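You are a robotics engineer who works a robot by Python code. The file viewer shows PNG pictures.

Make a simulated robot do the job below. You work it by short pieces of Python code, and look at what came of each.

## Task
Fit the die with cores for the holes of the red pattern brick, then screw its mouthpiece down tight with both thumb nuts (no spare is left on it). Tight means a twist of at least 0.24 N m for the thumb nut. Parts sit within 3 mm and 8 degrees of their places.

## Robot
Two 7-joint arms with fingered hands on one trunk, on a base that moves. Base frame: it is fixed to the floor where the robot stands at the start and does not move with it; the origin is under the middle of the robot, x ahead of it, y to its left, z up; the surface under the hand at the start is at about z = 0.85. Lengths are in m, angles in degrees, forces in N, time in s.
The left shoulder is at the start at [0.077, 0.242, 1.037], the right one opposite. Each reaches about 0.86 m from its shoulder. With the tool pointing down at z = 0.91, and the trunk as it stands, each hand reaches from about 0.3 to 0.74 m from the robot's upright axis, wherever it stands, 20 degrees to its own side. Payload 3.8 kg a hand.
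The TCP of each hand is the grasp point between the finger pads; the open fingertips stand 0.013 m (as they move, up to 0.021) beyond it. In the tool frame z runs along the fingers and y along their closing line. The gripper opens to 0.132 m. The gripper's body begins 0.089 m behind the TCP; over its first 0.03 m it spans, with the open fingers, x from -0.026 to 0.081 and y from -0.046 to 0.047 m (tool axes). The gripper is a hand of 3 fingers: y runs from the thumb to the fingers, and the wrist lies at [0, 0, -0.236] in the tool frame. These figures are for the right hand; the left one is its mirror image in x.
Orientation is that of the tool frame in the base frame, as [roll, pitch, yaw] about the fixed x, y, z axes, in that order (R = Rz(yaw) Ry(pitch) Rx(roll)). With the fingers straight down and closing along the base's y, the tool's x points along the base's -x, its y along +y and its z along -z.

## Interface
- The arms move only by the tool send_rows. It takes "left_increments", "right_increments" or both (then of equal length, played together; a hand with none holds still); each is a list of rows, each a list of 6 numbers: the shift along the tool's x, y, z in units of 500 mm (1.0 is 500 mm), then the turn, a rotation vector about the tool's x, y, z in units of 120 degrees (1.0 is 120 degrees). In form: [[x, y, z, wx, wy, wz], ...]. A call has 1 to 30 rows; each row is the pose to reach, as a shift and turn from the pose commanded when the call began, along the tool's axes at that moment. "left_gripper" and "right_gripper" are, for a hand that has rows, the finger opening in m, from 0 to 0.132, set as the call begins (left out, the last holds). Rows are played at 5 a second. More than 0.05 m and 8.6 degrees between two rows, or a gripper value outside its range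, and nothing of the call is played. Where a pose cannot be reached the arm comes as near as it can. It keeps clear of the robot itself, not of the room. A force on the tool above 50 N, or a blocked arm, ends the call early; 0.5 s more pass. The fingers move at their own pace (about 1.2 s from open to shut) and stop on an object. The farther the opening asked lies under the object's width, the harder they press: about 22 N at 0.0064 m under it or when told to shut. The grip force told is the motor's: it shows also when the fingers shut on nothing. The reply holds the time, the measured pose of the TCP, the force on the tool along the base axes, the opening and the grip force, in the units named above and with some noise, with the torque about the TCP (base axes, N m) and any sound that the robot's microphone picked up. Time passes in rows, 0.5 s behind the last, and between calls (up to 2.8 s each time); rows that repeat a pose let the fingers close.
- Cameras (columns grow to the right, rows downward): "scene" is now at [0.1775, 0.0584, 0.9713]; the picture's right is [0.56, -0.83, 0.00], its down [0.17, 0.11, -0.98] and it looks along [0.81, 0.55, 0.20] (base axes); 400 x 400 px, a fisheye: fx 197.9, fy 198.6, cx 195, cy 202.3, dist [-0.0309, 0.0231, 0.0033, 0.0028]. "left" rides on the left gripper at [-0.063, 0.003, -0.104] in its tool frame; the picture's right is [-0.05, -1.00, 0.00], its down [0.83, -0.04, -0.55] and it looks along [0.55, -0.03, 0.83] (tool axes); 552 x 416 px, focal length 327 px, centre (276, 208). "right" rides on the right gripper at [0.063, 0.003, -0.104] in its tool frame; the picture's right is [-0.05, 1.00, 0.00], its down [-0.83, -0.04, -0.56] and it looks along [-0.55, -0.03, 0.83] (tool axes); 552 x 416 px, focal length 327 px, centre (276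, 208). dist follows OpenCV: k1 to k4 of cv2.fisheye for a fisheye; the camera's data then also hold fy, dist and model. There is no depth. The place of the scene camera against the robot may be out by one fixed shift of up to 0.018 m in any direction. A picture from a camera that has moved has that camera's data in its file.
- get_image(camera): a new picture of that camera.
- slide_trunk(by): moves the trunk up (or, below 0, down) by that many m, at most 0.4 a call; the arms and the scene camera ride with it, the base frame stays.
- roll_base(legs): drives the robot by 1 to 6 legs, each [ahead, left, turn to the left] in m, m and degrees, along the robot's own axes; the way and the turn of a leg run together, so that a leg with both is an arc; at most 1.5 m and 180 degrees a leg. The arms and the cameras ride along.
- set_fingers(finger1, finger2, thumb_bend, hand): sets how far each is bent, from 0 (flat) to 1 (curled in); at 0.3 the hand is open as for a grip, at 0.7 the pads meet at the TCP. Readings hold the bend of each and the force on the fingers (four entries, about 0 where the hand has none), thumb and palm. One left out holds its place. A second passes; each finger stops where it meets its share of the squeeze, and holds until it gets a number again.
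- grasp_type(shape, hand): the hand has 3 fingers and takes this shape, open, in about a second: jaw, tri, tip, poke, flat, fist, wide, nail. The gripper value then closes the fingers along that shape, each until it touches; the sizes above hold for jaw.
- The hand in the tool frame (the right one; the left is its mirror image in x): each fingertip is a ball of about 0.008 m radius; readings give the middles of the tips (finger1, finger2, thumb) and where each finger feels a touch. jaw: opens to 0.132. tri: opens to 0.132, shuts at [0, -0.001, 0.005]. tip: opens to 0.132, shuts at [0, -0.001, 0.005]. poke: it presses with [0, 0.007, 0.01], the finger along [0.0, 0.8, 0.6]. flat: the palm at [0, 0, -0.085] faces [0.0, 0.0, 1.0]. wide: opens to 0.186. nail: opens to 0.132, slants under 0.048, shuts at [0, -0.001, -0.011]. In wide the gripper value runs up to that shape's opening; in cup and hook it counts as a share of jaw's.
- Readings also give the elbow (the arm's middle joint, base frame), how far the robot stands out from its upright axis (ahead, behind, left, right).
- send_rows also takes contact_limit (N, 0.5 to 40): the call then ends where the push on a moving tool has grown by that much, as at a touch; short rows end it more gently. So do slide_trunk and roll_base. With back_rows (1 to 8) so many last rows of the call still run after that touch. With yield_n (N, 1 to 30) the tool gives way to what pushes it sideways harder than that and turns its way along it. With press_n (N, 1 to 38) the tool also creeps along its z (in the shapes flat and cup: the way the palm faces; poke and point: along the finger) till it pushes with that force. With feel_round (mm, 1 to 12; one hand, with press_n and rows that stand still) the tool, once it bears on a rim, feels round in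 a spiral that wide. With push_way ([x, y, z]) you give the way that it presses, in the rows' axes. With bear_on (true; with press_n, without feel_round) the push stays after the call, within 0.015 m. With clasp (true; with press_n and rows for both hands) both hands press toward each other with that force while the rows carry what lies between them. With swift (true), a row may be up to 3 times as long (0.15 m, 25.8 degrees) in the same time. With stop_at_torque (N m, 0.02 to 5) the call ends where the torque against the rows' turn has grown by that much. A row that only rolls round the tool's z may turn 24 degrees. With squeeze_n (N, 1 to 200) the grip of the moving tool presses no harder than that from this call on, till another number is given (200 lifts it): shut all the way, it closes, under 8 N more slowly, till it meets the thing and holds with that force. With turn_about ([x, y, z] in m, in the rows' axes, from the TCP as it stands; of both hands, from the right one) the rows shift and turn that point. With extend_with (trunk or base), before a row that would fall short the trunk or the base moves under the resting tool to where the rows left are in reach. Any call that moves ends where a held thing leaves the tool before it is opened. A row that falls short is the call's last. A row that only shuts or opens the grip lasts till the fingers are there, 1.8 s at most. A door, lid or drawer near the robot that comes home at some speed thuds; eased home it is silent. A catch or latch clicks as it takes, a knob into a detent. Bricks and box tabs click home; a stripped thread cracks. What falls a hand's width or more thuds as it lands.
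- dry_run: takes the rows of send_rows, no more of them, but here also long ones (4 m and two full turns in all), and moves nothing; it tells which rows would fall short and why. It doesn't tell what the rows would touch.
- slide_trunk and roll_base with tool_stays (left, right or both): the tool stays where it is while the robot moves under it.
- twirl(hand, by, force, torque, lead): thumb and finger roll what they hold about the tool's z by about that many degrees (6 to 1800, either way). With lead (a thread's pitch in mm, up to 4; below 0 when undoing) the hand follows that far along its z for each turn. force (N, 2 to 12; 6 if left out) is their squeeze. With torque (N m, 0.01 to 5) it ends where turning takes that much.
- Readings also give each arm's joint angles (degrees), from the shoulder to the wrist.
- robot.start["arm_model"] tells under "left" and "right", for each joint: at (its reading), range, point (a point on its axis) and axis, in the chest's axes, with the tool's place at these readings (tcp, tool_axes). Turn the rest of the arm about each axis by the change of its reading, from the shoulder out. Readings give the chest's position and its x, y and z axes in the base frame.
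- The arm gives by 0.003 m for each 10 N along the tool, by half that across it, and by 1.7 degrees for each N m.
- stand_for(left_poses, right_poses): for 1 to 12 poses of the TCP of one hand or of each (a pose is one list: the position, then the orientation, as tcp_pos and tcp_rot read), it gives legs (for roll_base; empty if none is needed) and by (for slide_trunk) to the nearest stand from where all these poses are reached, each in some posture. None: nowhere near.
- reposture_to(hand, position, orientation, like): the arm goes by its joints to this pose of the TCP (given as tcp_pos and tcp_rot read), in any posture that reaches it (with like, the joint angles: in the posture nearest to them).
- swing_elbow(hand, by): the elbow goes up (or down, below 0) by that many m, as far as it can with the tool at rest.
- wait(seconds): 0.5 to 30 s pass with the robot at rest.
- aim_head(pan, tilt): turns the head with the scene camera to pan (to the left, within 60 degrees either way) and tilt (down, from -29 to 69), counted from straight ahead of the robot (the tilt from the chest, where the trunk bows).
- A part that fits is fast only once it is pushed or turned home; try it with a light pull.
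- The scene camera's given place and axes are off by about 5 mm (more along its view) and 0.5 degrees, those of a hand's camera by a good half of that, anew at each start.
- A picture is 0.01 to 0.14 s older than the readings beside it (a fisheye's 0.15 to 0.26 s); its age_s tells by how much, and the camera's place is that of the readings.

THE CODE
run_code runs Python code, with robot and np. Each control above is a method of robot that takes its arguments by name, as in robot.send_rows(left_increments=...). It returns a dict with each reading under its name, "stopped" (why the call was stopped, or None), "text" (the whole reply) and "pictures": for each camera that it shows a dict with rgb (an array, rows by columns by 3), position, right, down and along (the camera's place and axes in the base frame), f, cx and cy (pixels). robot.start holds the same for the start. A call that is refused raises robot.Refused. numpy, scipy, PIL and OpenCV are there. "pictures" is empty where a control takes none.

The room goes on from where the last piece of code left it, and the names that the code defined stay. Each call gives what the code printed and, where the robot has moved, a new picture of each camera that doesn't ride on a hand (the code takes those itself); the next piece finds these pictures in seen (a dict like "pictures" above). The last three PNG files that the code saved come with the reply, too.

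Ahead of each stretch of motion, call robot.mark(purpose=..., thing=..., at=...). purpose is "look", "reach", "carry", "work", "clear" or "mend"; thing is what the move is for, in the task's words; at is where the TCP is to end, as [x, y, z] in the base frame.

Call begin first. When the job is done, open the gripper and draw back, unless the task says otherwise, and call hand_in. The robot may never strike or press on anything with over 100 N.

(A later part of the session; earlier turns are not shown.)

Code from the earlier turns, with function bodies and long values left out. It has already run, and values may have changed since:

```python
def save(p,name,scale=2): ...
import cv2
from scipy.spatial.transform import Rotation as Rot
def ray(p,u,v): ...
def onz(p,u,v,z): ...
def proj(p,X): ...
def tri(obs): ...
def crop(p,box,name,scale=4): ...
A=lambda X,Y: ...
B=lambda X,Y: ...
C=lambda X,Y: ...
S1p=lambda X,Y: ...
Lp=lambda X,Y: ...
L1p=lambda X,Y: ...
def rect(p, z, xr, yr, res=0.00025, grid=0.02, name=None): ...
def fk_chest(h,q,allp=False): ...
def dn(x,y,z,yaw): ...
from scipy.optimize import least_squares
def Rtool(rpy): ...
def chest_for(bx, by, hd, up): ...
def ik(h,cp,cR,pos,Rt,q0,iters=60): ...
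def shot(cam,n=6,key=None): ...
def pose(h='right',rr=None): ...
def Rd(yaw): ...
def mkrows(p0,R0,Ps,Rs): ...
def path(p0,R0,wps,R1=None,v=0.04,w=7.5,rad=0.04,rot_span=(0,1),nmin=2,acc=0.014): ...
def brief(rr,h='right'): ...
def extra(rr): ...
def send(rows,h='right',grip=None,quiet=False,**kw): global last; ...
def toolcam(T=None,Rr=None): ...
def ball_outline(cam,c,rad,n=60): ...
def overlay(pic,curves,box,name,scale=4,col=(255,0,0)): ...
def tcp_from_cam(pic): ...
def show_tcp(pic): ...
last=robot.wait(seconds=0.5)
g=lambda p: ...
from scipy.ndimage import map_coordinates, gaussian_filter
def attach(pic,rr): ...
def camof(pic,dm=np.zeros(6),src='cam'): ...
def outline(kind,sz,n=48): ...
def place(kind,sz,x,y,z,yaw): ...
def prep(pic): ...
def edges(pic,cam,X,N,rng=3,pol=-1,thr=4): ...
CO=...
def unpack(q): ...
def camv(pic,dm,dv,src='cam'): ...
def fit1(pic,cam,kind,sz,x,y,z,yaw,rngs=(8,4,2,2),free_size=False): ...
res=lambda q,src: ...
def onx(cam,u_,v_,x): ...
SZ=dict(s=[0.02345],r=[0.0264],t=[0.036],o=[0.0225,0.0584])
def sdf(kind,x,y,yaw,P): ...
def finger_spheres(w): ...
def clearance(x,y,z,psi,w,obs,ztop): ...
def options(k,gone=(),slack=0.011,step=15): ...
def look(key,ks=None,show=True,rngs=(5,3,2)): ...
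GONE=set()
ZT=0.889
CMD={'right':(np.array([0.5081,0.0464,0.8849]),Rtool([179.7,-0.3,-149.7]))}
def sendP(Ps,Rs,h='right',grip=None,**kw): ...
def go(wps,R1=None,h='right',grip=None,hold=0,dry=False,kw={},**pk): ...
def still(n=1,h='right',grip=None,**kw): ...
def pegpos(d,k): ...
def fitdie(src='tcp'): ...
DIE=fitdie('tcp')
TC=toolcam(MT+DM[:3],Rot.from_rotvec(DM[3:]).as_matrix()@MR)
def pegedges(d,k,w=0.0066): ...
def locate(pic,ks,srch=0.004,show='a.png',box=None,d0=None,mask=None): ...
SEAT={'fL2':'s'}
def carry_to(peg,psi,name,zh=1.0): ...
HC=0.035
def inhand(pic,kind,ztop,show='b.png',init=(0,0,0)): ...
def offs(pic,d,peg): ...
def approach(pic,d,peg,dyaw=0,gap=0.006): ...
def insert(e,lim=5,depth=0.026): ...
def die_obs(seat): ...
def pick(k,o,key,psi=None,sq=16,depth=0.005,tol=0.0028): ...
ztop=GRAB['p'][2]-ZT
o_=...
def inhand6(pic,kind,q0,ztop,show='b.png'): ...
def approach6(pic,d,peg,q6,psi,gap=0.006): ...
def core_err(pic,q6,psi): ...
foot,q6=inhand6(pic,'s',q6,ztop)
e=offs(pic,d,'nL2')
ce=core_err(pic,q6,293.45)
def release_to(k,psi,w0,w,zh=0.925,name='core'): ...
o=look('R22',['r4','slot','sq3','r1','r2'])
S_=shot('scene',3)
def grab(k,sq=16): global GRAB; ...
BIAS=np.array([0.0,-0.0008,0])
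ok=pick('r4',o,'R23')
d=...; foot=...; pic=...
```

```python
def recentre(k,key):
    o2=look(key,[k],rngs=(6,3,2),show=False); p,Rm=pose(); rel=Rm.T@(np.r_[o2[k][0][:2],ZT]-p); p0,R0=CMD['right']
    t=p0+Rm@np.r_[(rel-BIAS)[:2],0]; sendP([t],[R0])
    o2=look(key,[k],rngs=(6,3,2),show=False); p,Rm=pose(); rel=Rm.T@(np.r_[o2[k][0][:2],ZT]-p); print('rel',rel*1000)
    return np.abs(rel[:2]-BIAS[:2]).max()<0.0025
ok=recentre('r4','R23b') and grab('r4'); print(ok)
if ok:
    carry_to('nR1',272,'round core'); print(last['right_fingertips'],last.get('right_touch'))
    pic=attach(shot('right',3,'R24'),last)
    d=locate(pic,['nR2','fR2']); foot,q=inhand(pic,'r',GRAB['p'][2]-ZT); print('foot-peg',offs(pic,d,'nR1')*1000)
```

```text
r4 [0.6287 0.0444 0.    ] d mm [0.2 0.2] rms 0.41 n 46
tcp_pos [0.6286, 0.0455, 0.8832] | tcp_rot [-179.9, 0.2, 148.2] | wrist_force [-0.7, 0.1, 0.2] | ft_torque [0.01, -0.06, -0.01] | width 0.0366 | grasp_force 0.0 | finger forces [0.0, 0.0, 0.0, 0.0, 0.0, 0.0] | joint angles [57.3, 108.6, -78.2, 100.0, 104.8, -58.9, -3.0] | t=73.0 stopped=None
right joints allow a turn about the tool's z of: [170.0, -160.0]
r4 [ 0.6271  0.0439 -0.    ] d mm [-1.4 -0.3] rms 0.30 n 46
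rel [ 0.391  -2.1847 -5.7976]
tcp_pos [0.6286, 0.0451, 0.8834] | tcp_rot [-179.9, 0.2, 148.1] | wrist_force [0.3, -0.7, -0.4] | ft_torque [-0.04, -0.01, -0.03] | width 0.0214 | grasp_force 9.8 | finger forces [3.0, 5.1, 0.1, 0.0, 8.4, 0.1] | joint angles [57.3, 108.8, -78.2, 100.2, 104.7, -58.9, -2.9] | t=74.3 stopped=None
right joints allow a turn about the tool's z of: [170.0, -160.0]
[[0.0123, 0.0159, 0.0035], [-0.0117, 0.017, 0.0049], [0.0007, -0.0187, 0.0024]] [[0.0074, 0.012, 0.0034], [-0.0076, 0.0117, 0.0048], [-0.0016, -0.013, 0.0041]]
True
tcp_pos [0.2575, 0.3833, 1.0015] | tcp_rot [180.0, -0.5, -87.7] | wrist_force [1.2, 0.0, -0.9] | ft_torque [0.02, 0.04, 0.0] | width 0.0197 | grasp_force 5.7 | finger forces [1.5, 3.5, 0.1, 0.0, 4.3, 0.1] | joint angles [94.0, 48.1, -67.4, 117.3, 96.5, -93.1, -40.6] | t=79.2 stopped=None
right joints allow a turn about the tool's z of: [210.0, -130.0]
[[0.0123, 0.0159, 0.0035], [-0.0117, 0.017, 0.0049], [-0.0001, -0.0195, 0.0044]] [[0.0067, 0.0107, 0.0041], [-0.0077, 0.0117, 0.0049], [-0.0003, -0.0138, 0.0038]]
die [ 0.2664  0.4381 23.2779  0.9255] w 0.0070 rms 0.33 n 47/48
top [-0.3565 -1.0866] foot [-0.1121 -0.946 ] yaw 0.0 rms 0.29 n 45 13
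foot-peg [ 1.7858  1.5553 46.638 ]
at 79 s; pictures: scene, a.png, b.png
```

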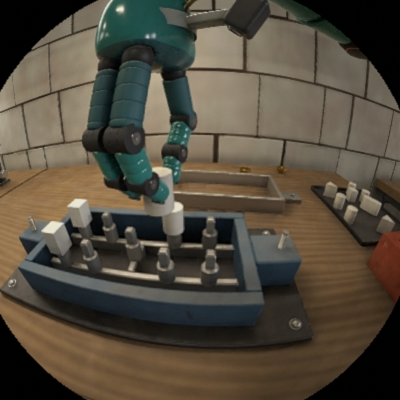

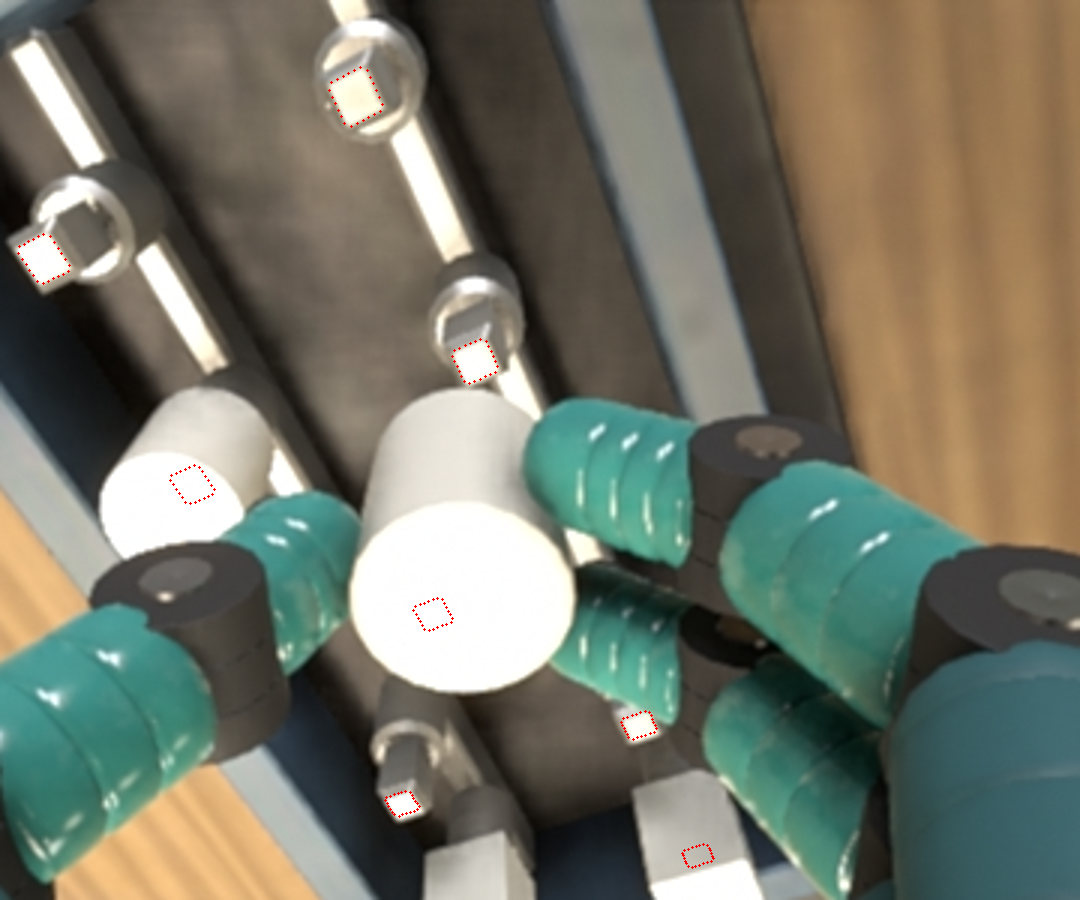

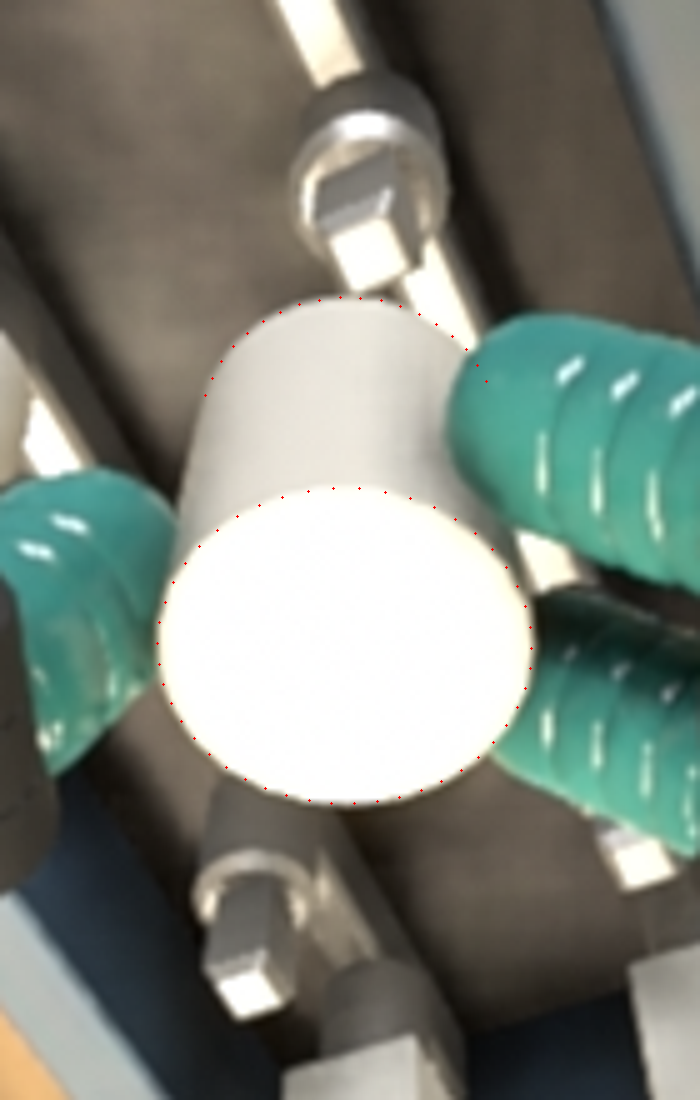

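```python
def approach(pic,d,peg,dyaw=0,gap=0.006,grip=None):
    e=offs(pic,d,peg); p0,R0=CMD['right']; err=pic['tp']-p0
    R1=Rot.from_euler('z',dyaw,degrees=True).as_matrix()@R0
    t=p0-e+[0,0,gap]+0.45*err+(R0-R1)@foot
    return go([t+[0,0,0.015],t],R1,v=0.02,rad=0.012,acc=0.008,rot_span=(0,0.7),grip=grip)
approach(pic,d,'nR1',grip=0.0148)
pic=attach(shot('right',2,'R25'),last); d=locate(pic,['nR2','fR2']); foot,q=inhand(pic,'r',GRAB['p'][2]-ZT); e=offs(pic,d,'nR1'); print('foot-peg',e*1000)
if np.hypot(*e[:2])<0.004:
    robot.mark(purpose="work",thing="round core (onto its peg)",at=[float(x) for x in pegpos(DIE,'nR1')+[0,0,0.01]])
    insert(e); print('rise',pose()[0][2]-GRAB['p'][2])
    pic=attach(shot('right',2,'R26'),last); d=locate(pic,['nR2'],show='c.png'); print('foot-peg',offs(pic,d,'nR1')*1000)
```

```text
tcp_pos [0.2555, 0.3806, 0.9594] | tcp_rot [-180.0, -0.3, -87.7] | wrist_force [0.2, -0.3, -0.9] | ft_torque [0.01, 0.01, 0.02] | width 0.0198 | grasp_force 11.2 | finger forces [4.1, 6.4, 0.0, 0.0, 9.6, 0.0] | joint angles [90.5, 47.3, -70.9, 118.5, 91.3, -89.7, -39.9] | t=80.4 stopped=None
right joints allow a turn about the tool's z of: [210.0, -130.0]
die [ 0.2662  0.4383 23.2851  0.9249] w 0.0068 rms 0.45 n 48/48
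top [-0.4288 -0.5882] foot [-0.4698 -0.8042] yaw 0.0 rms 0.42 n 44 16
foot-peg [-0.1462 -0.9481  5.1012]
tcp_pos [0.2559, 0.3827, 0.9344] | tcp_rot [-180.0, -0.3, -87.7] | wrist_force [-1.2, 0.3, 0.4] | ft_torque [0.01, 0.0, 0.0] | width 0.0204 | grasp_force 15.9 | finger forces [6.7, 9.3, 0.0, 0.0, 14.0, 0.1] | joint angles [87.9, 46.4, -72.8, 118.0, 87.7, -88.1, -40.3] | t=82.9 stopped=stopped in row 9 (right hand): the force on the tool changed by as much as was asked; the commanded pose now lies on the row's line, as far along as the tool got
right joints allow a turn about the tool's z of: [210.0, -130.0] stopped in row 9 (right hand): the force on the tool changed by as much as was asked; the commanded pose now lies on the row's line, as far along as the tool got
rise 0.051000000000000045
die [ 0.2653  0.4392 23.4454  0.925 ] w 0.0067 rms 0.33 n 24/24
foot-peg [  0.9387   0.2737 -20.0016]
at 83 s; pictures: scene, a.png, b.png, c.png
```

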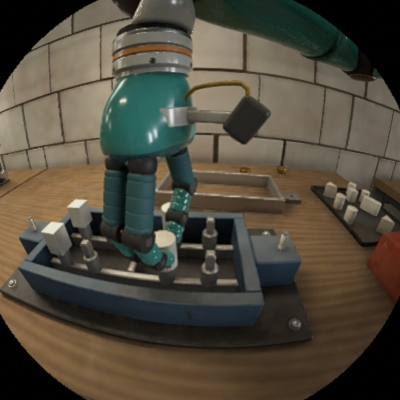

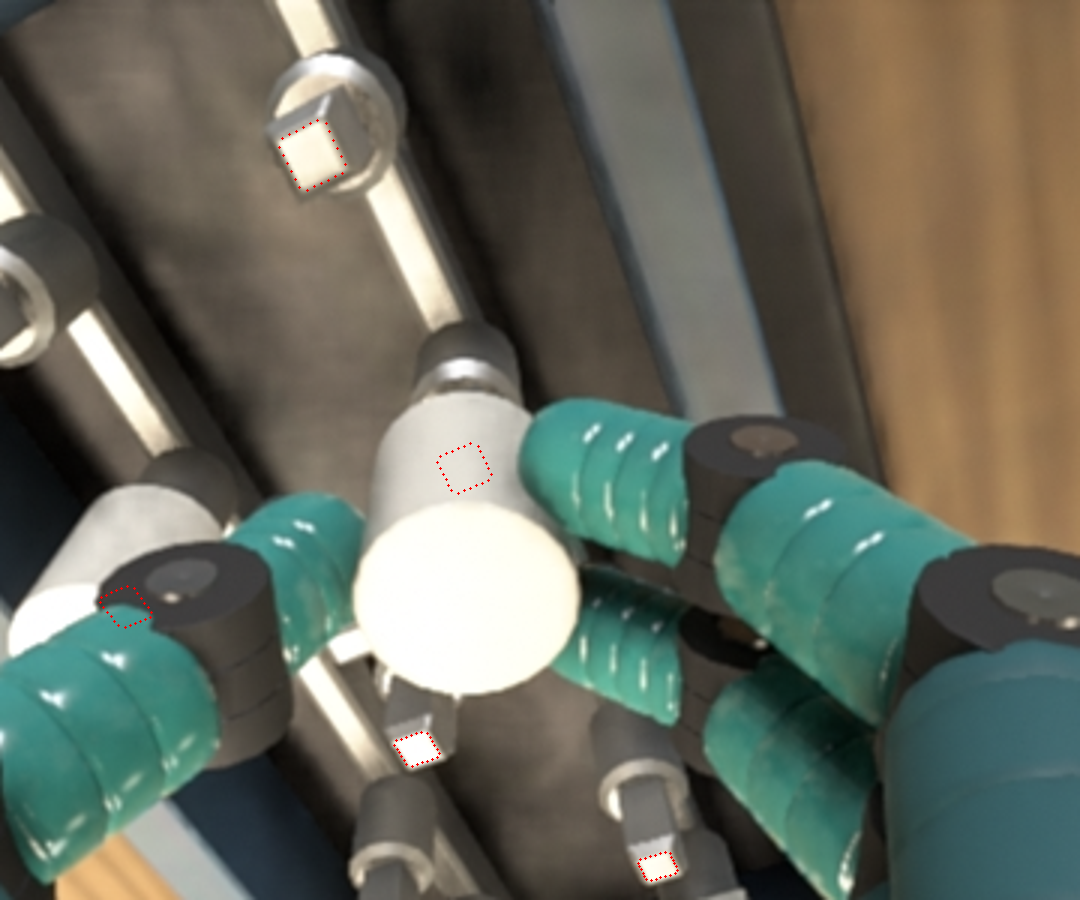

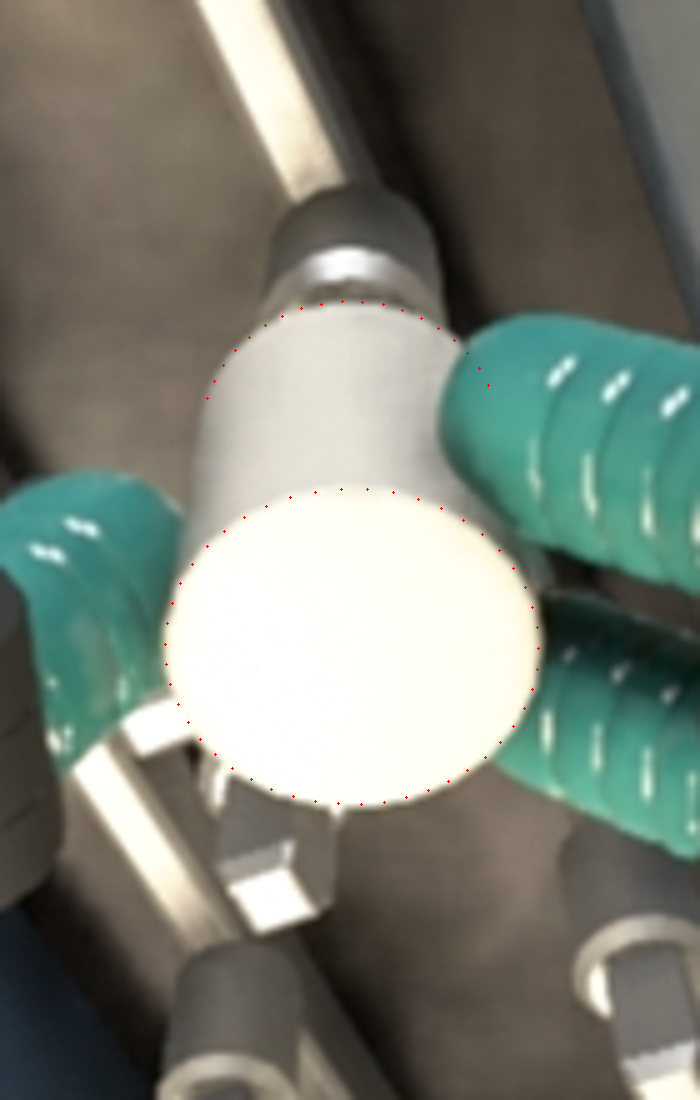

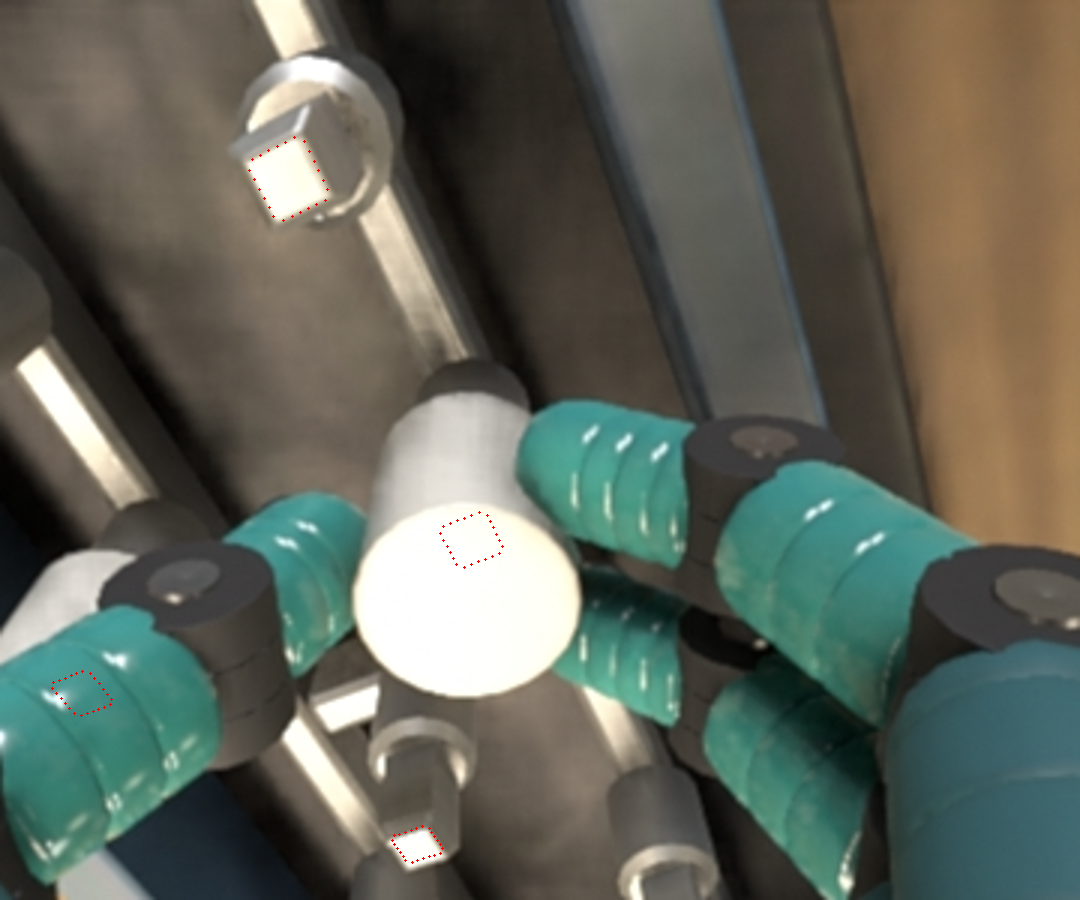

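```python
SEAT['nR1']='r'
CO['slot'][1:]=[0.652,0.0146,51.5]
release_to('slot',231.5,0.036,0.036,name='slot core')
o=look('R27',['slot','sq3','r5','sq4']); print('err',pose()[0]-CMD['right'][0])
```

```text
tcp_pos [0.6536, 0.0102, 0.925] | tcp_rot [179.9, -0.1, -128.6] | wrist_force [0.1, -0.8, -0.4] | ft_torque [-0.02, 0.03, -0.01] | width 0.0361 | grasp_force 0.1 | finger forces [0.0, 0.0, 0.1, 0.0, 0.0, 0.1] | joint angles [55.1, 113.0, -74.1, 94.7, 111.2, -63.5, -96.2] | t=88.2 stopped=None
right joints allow a turn about the tool's z of: [260.0, -70.0]
sq3 [ 0.6969  0.0634 15.6645] d mm [ 1.  -1.3] rms 0.32 n 47
sq4 [ 0.7536  0.0493 60.4855] d mm [ 1.4 -1.4] rms 0.44 n 47
r5 [0.7131 0.0126 0.    ] d mm [ 0.8 -1.4] rms 0.56 n 16
slot [ 0.6526  0.0123 51.4762] d mm [ 0.6 -2.3] rms 0.35 n 47
err [ 0.0016 -0.0044  0.    ]
at 88 s; pictures: scene, a.png
```

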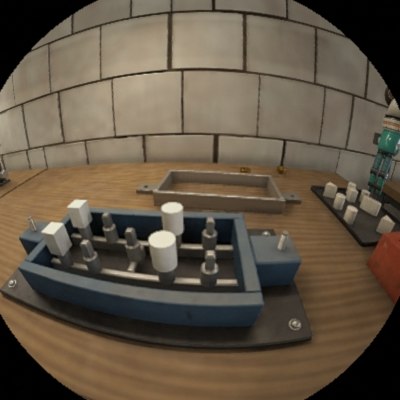

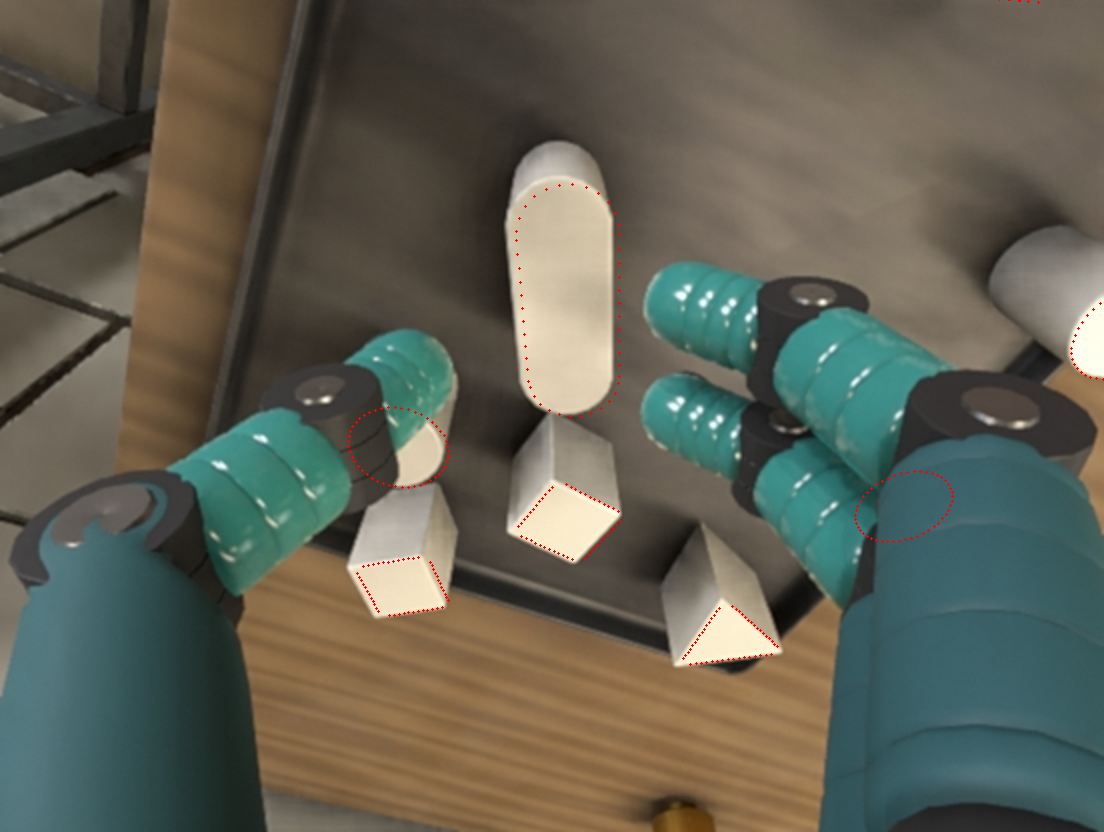

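```python
def sendP(Ps,Rs,h='right',grip=None,**kw):
    p0,R0=CMD[h]; rr=send(mkrows(p0,R0,Ps,Rs),h,grip,**kw)
    if rr['stopped']:
        p,Rm=pose(h); A=np.vstack([p0,Ps]); best=None
        for i in range(len(Ps)):
            dv=A[i+1]-A[i]; t=np.clip((p-A[i])@dv/max(dv@dv,1e-12),0,1); c=A[i]+t*dv
            if best is None or np.linalg.norm(c-p)<best[0]: best=(np.linalg.norm(c-p),c,Rs[i])
        CMD[h]=(best[1],best[2])
    elif 'press_n' in kw or 'yield_n' in kw: CMD[h]=(np.r_[Ps[-1][:2],pose(h)[0][2]],Rs[-1])
    else: CMD[h]=(np.array(Ps[-1]),Rs[-1])
    return rr
def grab(k,sq=16):
    global GRAB
    still(1,grip=dict(s=0.0175,r=0.0155,o=0.015)[CO[k][0]],squeeze_n=sq); print(last['right_fingertips'],last.get('right_touch'))
    GRAB=dict(k=k,p=pose()[0],R=pose()[1]); GONE.add(k)
    ff=last['right_finger forces']
    return 0.013<last['right_width']<0.027 and min(ff[0],ff[1])>1.0 and ff[4]>4
def carry_to(peg,psi,name,zh=0.998):
    t=pegpos(DIE,peg); p0=CMD['right'][0]
    robot.mark(purpose="carry",thing=name,at=[float(t[0]),float(t[1]),0.935])
    wp=[[p0[0],p0[1],0.99],[t[0],t[1],zh+0.04],[t[0],t[1],zh]]
    return go(wp,Rd(psi),rad=0.06,rot_span=(0.1,0.88))
ok=pick('slot',o,'R28',depth=0.006); print(ok)
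if ok:
    carry_to('c',203.45,'slot core'); print(last['right_fingertips'],last.get('right_touch'))
    pic=attach(shot('right',3,'R29'),last)
    d=locate(pic,['nL1'],box=(100,0,552,330)); foot,q=inhand(pic,'o',GRAB['p'][2]-ZT); print('foot-peg',offs(pic,d,'c')*1000)
```

```text
tcp_pos [0.6509, 0.0148, 0.8807] | tcp_rot [179.9, -0.1, -128.6] | wrist_force [0.1, 0.0, -0.2] | ft_torque [-0.04, -0.01, 0.01] | width 0.0361 | grasp_force 0.1 | finger forces [0.0, 0.1, 0.0, 0.0, 0.1, 0.1] | joint angles [52.0, 109.5, -76.2, 94.3, 109.5, -57.7, -94.9] | t=90.3 stopped=None
right joints allow a turn about the tool's z of: [260.0, -70.0]
slot [ 0.6523  0.0153 51.5166] d mm [-0.3  3. ] rms 0.21 n 46
rel [-1.254  -0.7611 -8.3035]
tcp_pos [0.6508, 0.015, 0.8805] | tcp_rot [179.9, 0.0, -128.6] | wrist_force [-0.5, 0.8, 0.2] | ft_torque [-0.01, -0.02, 0.0] | width 0.0204 | grasp_force 16.6 | finger forces [6.4, 7.0, 0.0, 0.0, 13.2, 0.0] | joint angles [52.0, 109.5, -76.2, 94.4, 109.5, -57.6, -94.9] | t=91.6 stopped=None
right joints allow a turn about the tool's z of: [260.0, -70.0]
[[0.0126, 0.0168, 0.0048], [-0.0121, 0.0163, 0.0048], [0.0003, -0.0167, 0.0031]] [[0.012, 0.0122, 0.0042], [-0.0118, 0.0121, 0.0046], [-0.0002, -0.0113, 0.0031]]
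True
tcp_pos [0.2657, 0.44, 0.9973] | tcp_rot [180.0, -0.4, -156.4] | wrist_force [0.0, -0.2, -1.4] | ft_torque [-0.01, 0.0, 0.01] | width 0.0203 | grasp_force 15.8 | finger forces [6.4, 6.9, 0.0, 0.0, 13.3, 0.0] | joint angles [95.1, 42.2, -68.9, 104.2, 94.7, -92.8, 20.9] | t=96.1 stopped=None
right joints allow a turn about the tool's z of: [150.0, -190.0]
[[0.0126, 0.0168, 0.0048], [-0.0121, 0.0163, 0.0048], [0.0003, -0.0167, 0.0031]] [[0.0119, 0.0122, 0.0053], [-0.0115, 0.0118, 0.0049], [0.0, -0.0101, 0.0036]]
die [ 0.2637  0.4397 23.4493  0.925 ] w 0.0069 rms 0.15 n 24/24
top [-1.7656 -0.4963] foot [-1.6086 -1.0788] yaw 0.5 rms 0.23 n 44 10
foot-peg [ 3.7842 -0.1671 45.7903]
at 96 s; pictures: scene, a.png, b.png
```

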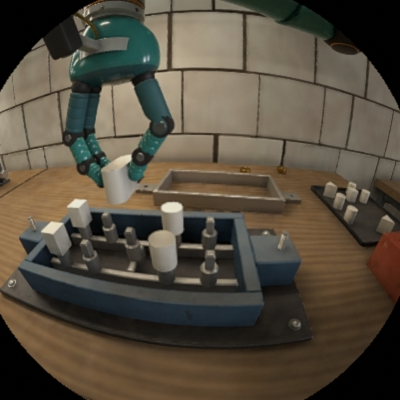

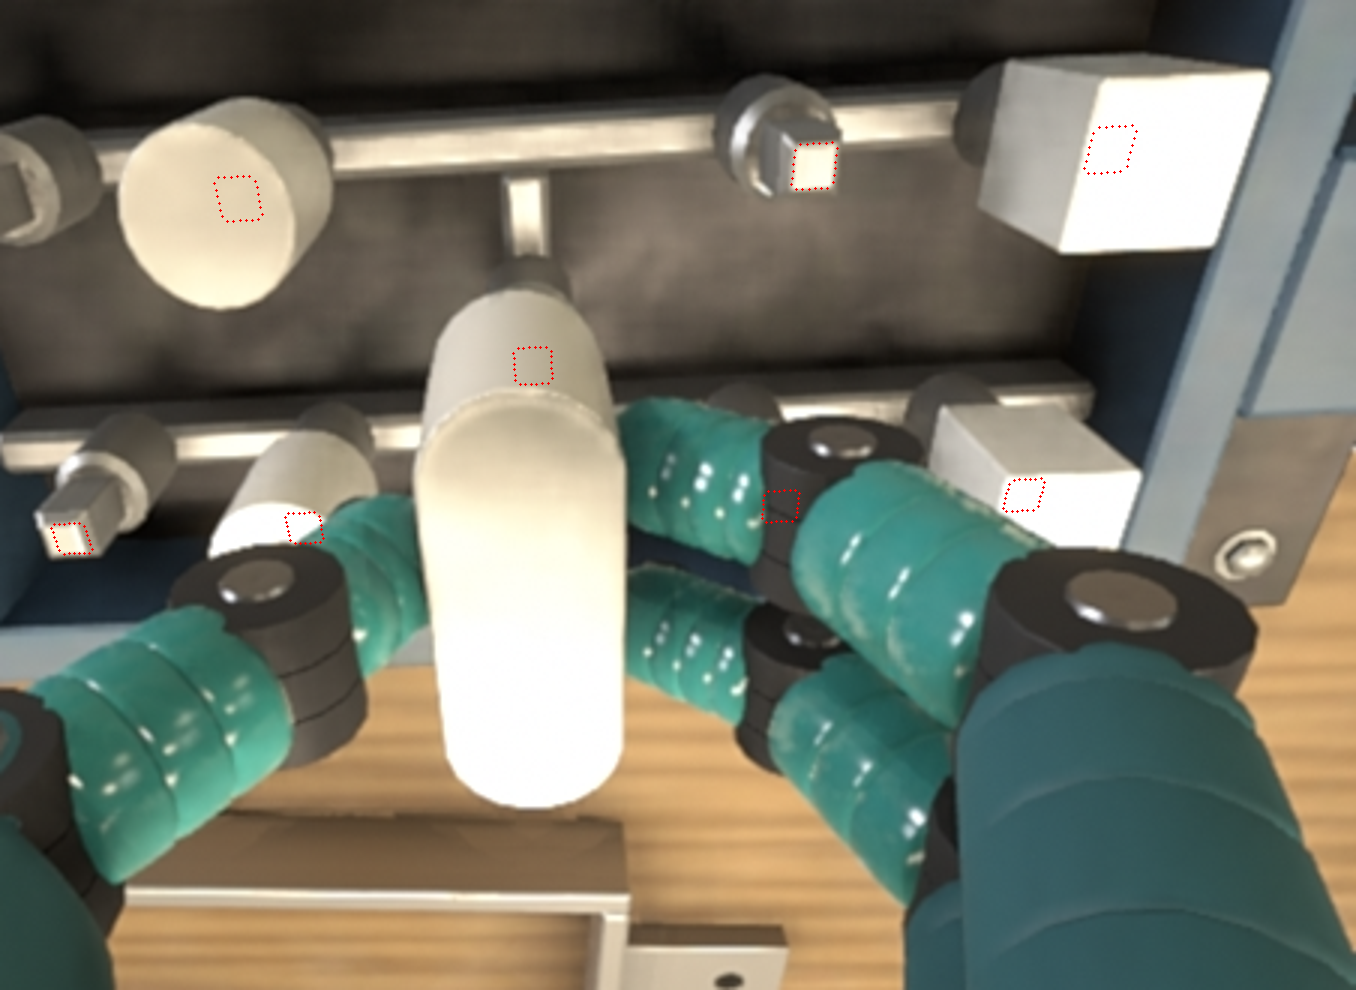

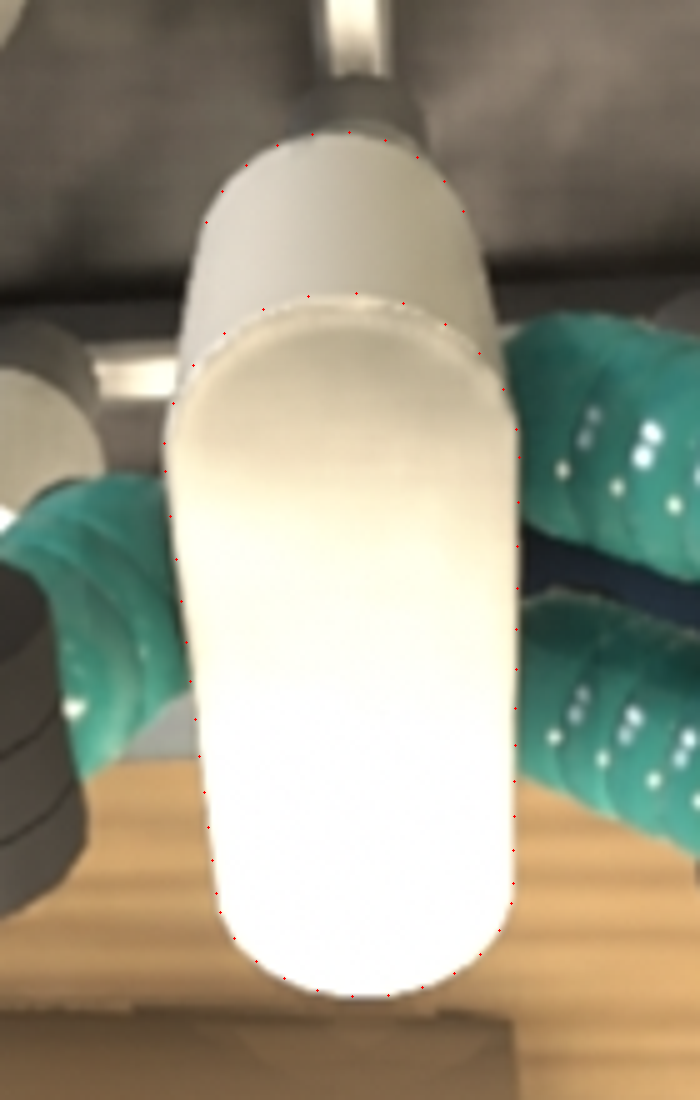

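```python
approach(pic,d,'c',dyaw=0.3)
pic=attach(shot('right',2,'R30'),last); d=locate(pic,['nL1'],box=(100,0,552,330)); foot,q=inhand(pic,'o',GRAB['p'][2]-ZT); e=offs(pic,d,'c'); print('foot-peg',e*1000)
if np.hypot(*e[:2])<0.004:
    robot.mark(purpose="work",thing="slot core (onto its peg)",at=[float(x) for x in pegpos(DIE,'c')+[0,0,0.007]])
    insert(e); print('rise',pose()[0][2]-GRAB['p'][2])
    pic=attach(shot('right',2,'R31'),last); d=locate(pic,['nL1'],show='c.png',box=(100,0,552,330)); print('foot-peg',offs(pic,d,'c')*1000)
```

```text
tcp_pos [0.2633, 0.44, 0.9557] | tcp_rot [180.0, -0.4, -156.4] | wrist_force [-1.1, 0.0, -2.0] | ft_torque [0.0, 0.0, 0.01] | width 0.0203 | grasp_force 15.5 | finger forces [6.3, 7.0, 0.0, 0.1, 13.4, 0.1] | joint angles [91.6, 40.8, -71.3, 104.6, 90.3, -90.0, 21.4] | t=97.3 stopped=None
right joints allow a turn about the tool's z of: [150.0, -190.0]
die [ 0.2635  0.4389 23.448   0.925 ] w 0.0067 rms 0.23 n 24/24
top [-1.7416 -0.5184] foot [-1.565  -1.0939] yaw 0.4 rms 0.25 n 46 9
foot-peg [1.4725 0.5799 4.1891]
tcp_pos [0.2616, 0.4382, 0.9323] | tcp_rot [179.9, -0.4, -156.4] | wrist_force [1.0, 0.2, -1.5] | ft_torque [-0.01, 0.0, 0.02] | width 0.0203 | grasp_force 15.7 | finger forces [7.1, 7.4, 0.0, 0.0, 14.4, 0.1] | joint angles [90.2, 40.3, -73.7, 104.7, 88.2, -87.4, 21.7] | t=99.8 stopped=stopped in row 9 (right hand): the force on the tool changed by as much as was asked; the commanded pose now lies on the row's line, as far along as the tool got
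right joints allow a turn about the tool's z of: [150.0, -190.0] stopped in row 9 (right hand): the force on the tool changed by as much as was asked; the commanded pose now lies on the row's line, as far along as the tool got
rise 0.05180000000000007
die [ 0.2633  0.4383 23.4443  0.925 ] w 0.0067 rms 0.26 n 24/24
foot-peg [  0.0304  -0.5486 -19.209 ]
at 100 s; pictures: scene, a.png, b.png, c.png
```

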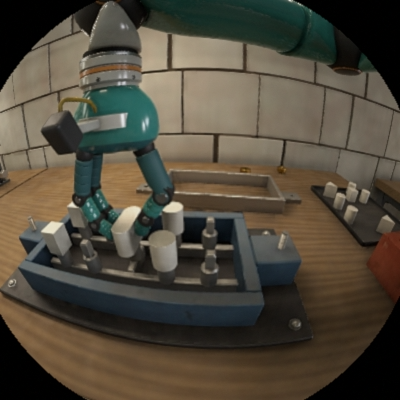

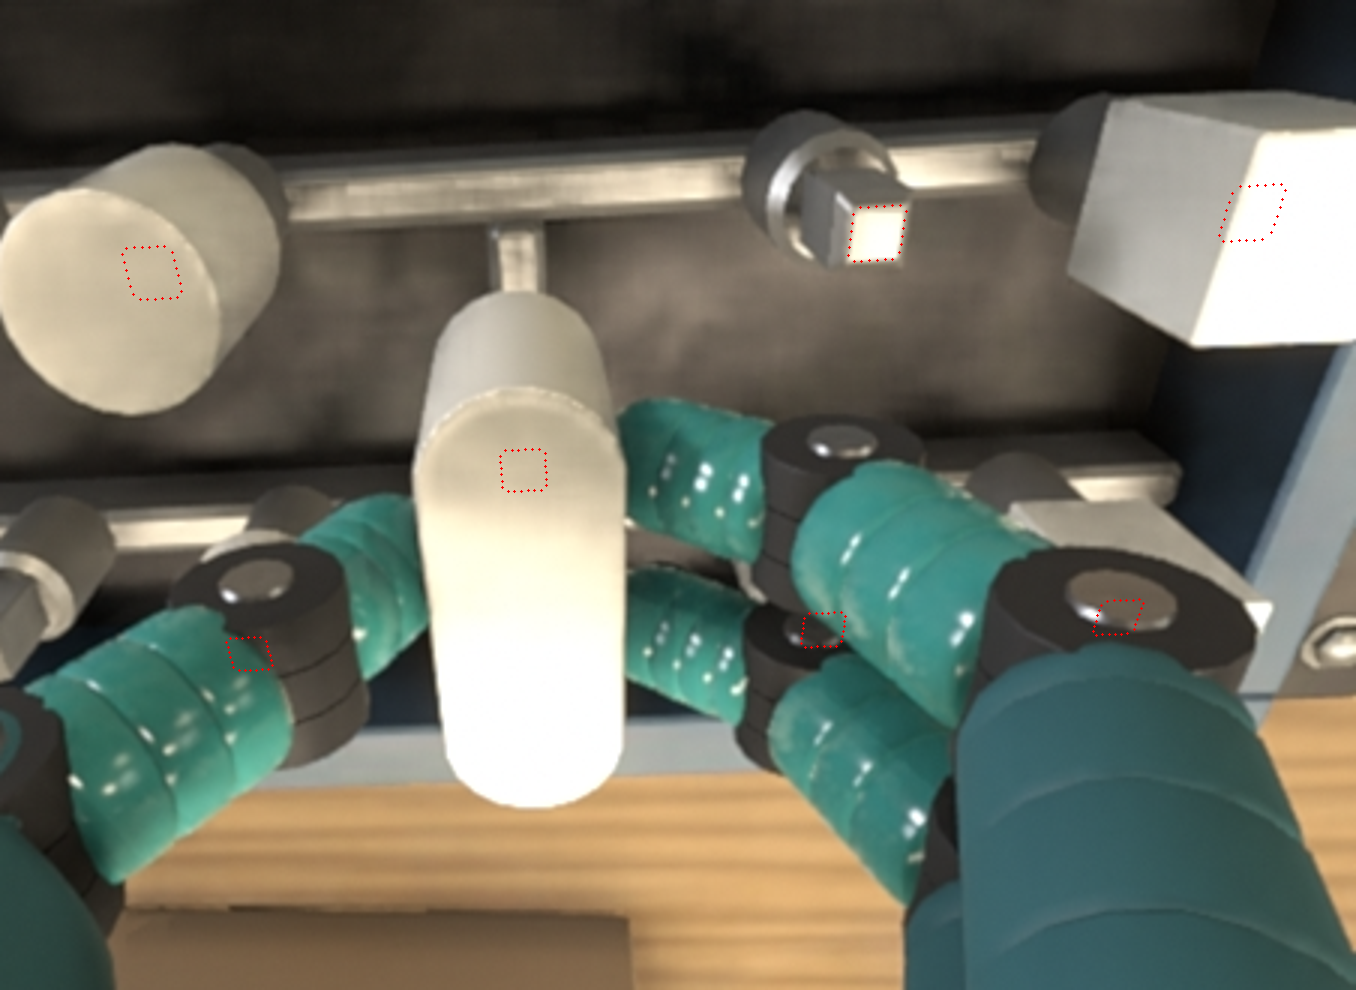

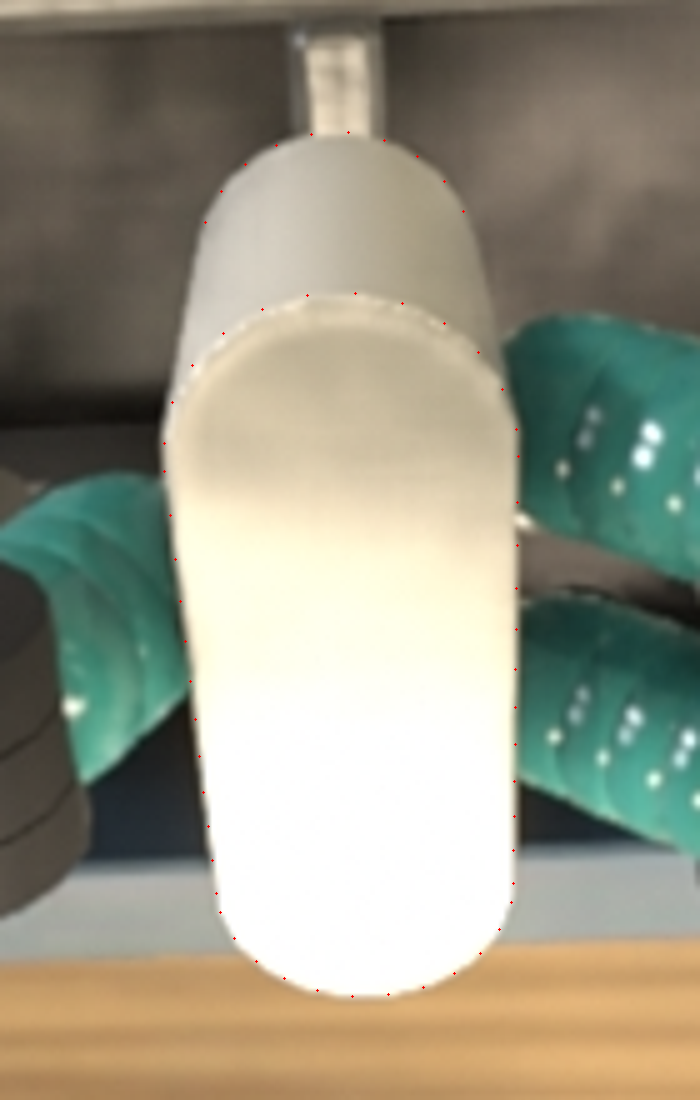

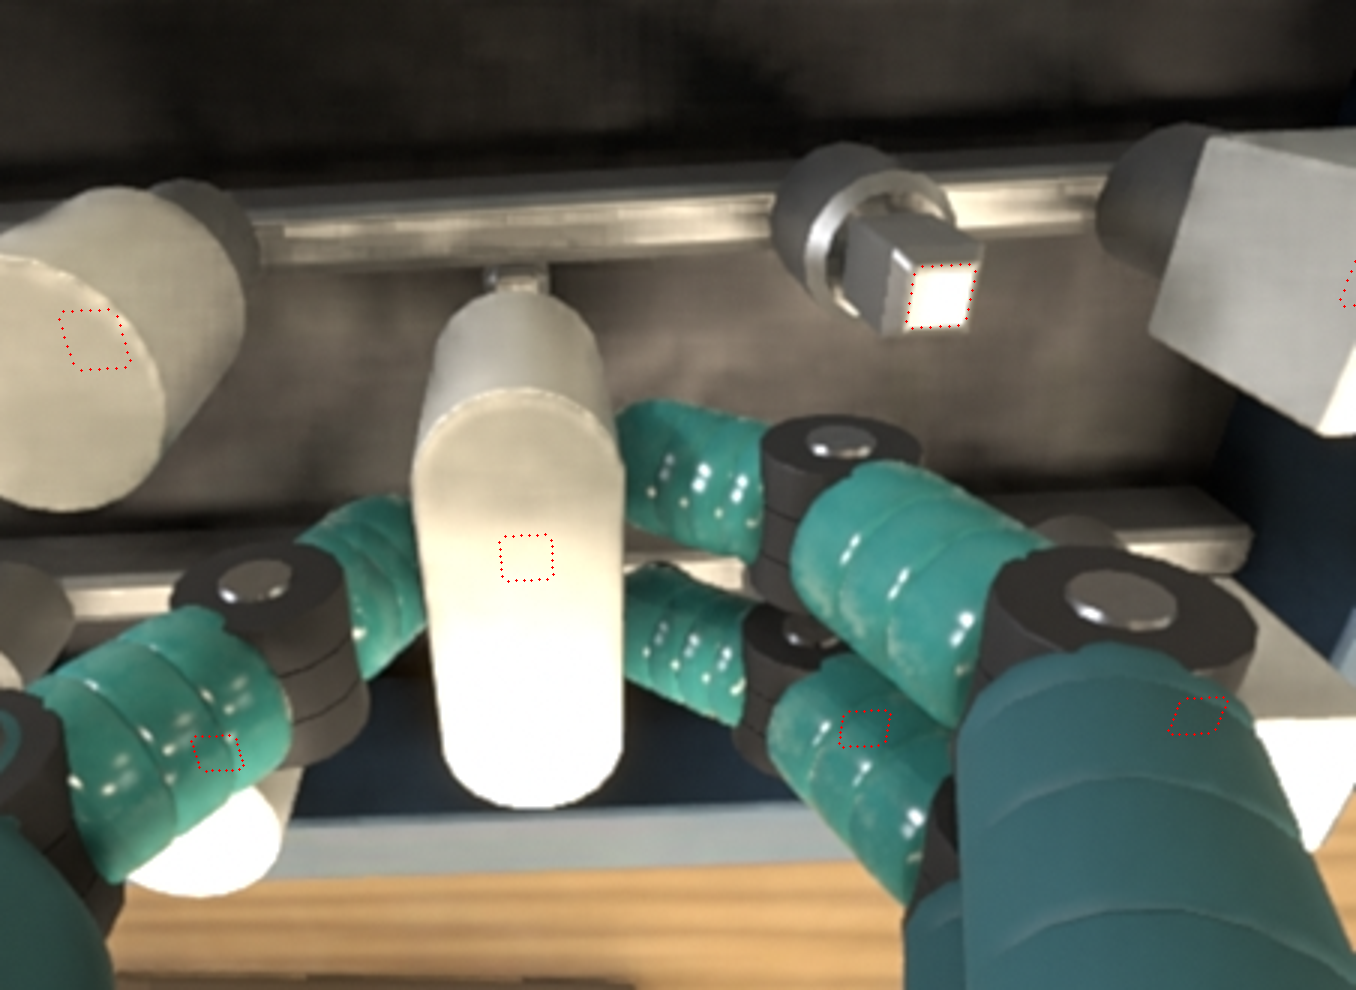

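```python
SEAT['c']='o'
fmt=lambda L:[(a,float(b),c) for a,b,c in L]
for gone in ([],['r5'],['sq3'],['sq4']):
    G=GONE|set(gone); print(gone)
    for k in ['sq3','sq4','r5']:
        if k not in G: print('  ',k,fmt(sorted(options(k,G),key=lambda t:-t[1])[:4]))
for k in ['r1','r2']: print(k,fmt(options(k,GONE)))
for peg,seat in [('fL1',SEAT),('nL1',dict(SEAT,fL1='r')),('nL1',SEAT),('fL1',dict(SEAT,nL1='r'))]:
    t=pegpos(DIE,peg); print(peg,[(psi,float(clearance(t[0],t[1],0.934,psi,0.034,die_obs(seat),0.94)[0])) for psi in range(250,330,10)])
```

```text
[]
   sq3 [(285, 6.5, 'sq4'), (105, -0.5, 'sq4'), (195, -5.3, 'r5')]
   sq4 [(61, 1.8, 'sq3'), (151, -0.5, 'r5'), (241, -4.6, 'sq3')]
   r5 [(270, 11.9, 'sq4'), (255, 7.6, 'sq3'), (285, 2.3, 'sq4'), (90, 1.0, 'sq4')]
['r5']
   sq3 [(285, 6.5, 'sq4'), (195, 6.3, 'tr2'), (105, -0.5, 'sq4')]
   sq4 [(151, 32.1, 'sq3'), (61, 1.8, 'sq3'), (241, -4.6, 'sq3')]
['sq3']
   sq4 [(61, 30.5, 'r5'), (241, 18.7, 'r5'), (151, -0.5, 'r5')]
   r5 [(240, 31.4, 'sq4'), (225, 26.2, 'sq4'), (255, 22.1, 'sq4'), (210, 18.6, 'sq4')]
['sq4']
   sq3 [(285, 26.0, 'tr2'), (105, 25.4, 'r5'), (195, -5.3, 'r5')]
   r5 [(90, 27.9, 'sq3'), (105, 25.9, 'sq3'), (285, 23.4, 'sq3'), (120, 18.2, 'sq3')]
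r1 [(90, 1.9, 'r2'), (105, 5.3, 'r2'), (120, 1.9, 'r2'), (135, 5.4, 'r2'), (150, 14.2, 'tr1'), (165, 16.1, 'tr1'), (180, 22.8, 'tr1'), (195, 31.7, 'tr1'), (210, 42.1, 'tr1'), (225, 35.1, 'r2'), (240, 24.6, 'r2'), (255, 14.3, 'r2'), (270, 6.2, 'r2'), (285, 3.3, 'r2')]
r2 [(90, 6.2, 'r1'), (105, 3.3, 'r1'), (120, 6.9, 'r1'), (135, 11.6, 'tr2'), (150, 18.3, 'tr2'), (165, 27.1, 'tr2'), (180, 37.5, 'tr2'), (195, 38.8, 'tr2'), (210, 28.6, 'tr2'), (225, 19.9, 'tr2'), (240, 13.1, 'r1'), (255, 4.7, 'r1'), (270, 1.9, 'r1'), (285, 5.3, 'r1')]
fL1 [(250, -3.0), (260, 2.8), (270, 8.1), (280, 10.9), (290, 14.7), (300, 10.8), (310, 4.5), (320, -0.8)]
nL1 [(250, -3.0), (260, 2.8), (270, 7.2), (280, 2.3), (290, -0.2), (300, 0.3), (310, 3.6), (320, 9.1)]
nL1 [(250, -3.0), (260, 2.8), (270, 8.1), (280, 12.7), (290, 17.5), (300, 22.3), (310, 17.4), (320, 13.0)]
fL1 [(250, -3.0), (260, 2.8), (270, -1.0), (280, -1.7), (290, 0.8), (300, -0.3), (310, -1.8), (320, -0.8)]
at 100 s; pictures: none, as the robot has not moved
```

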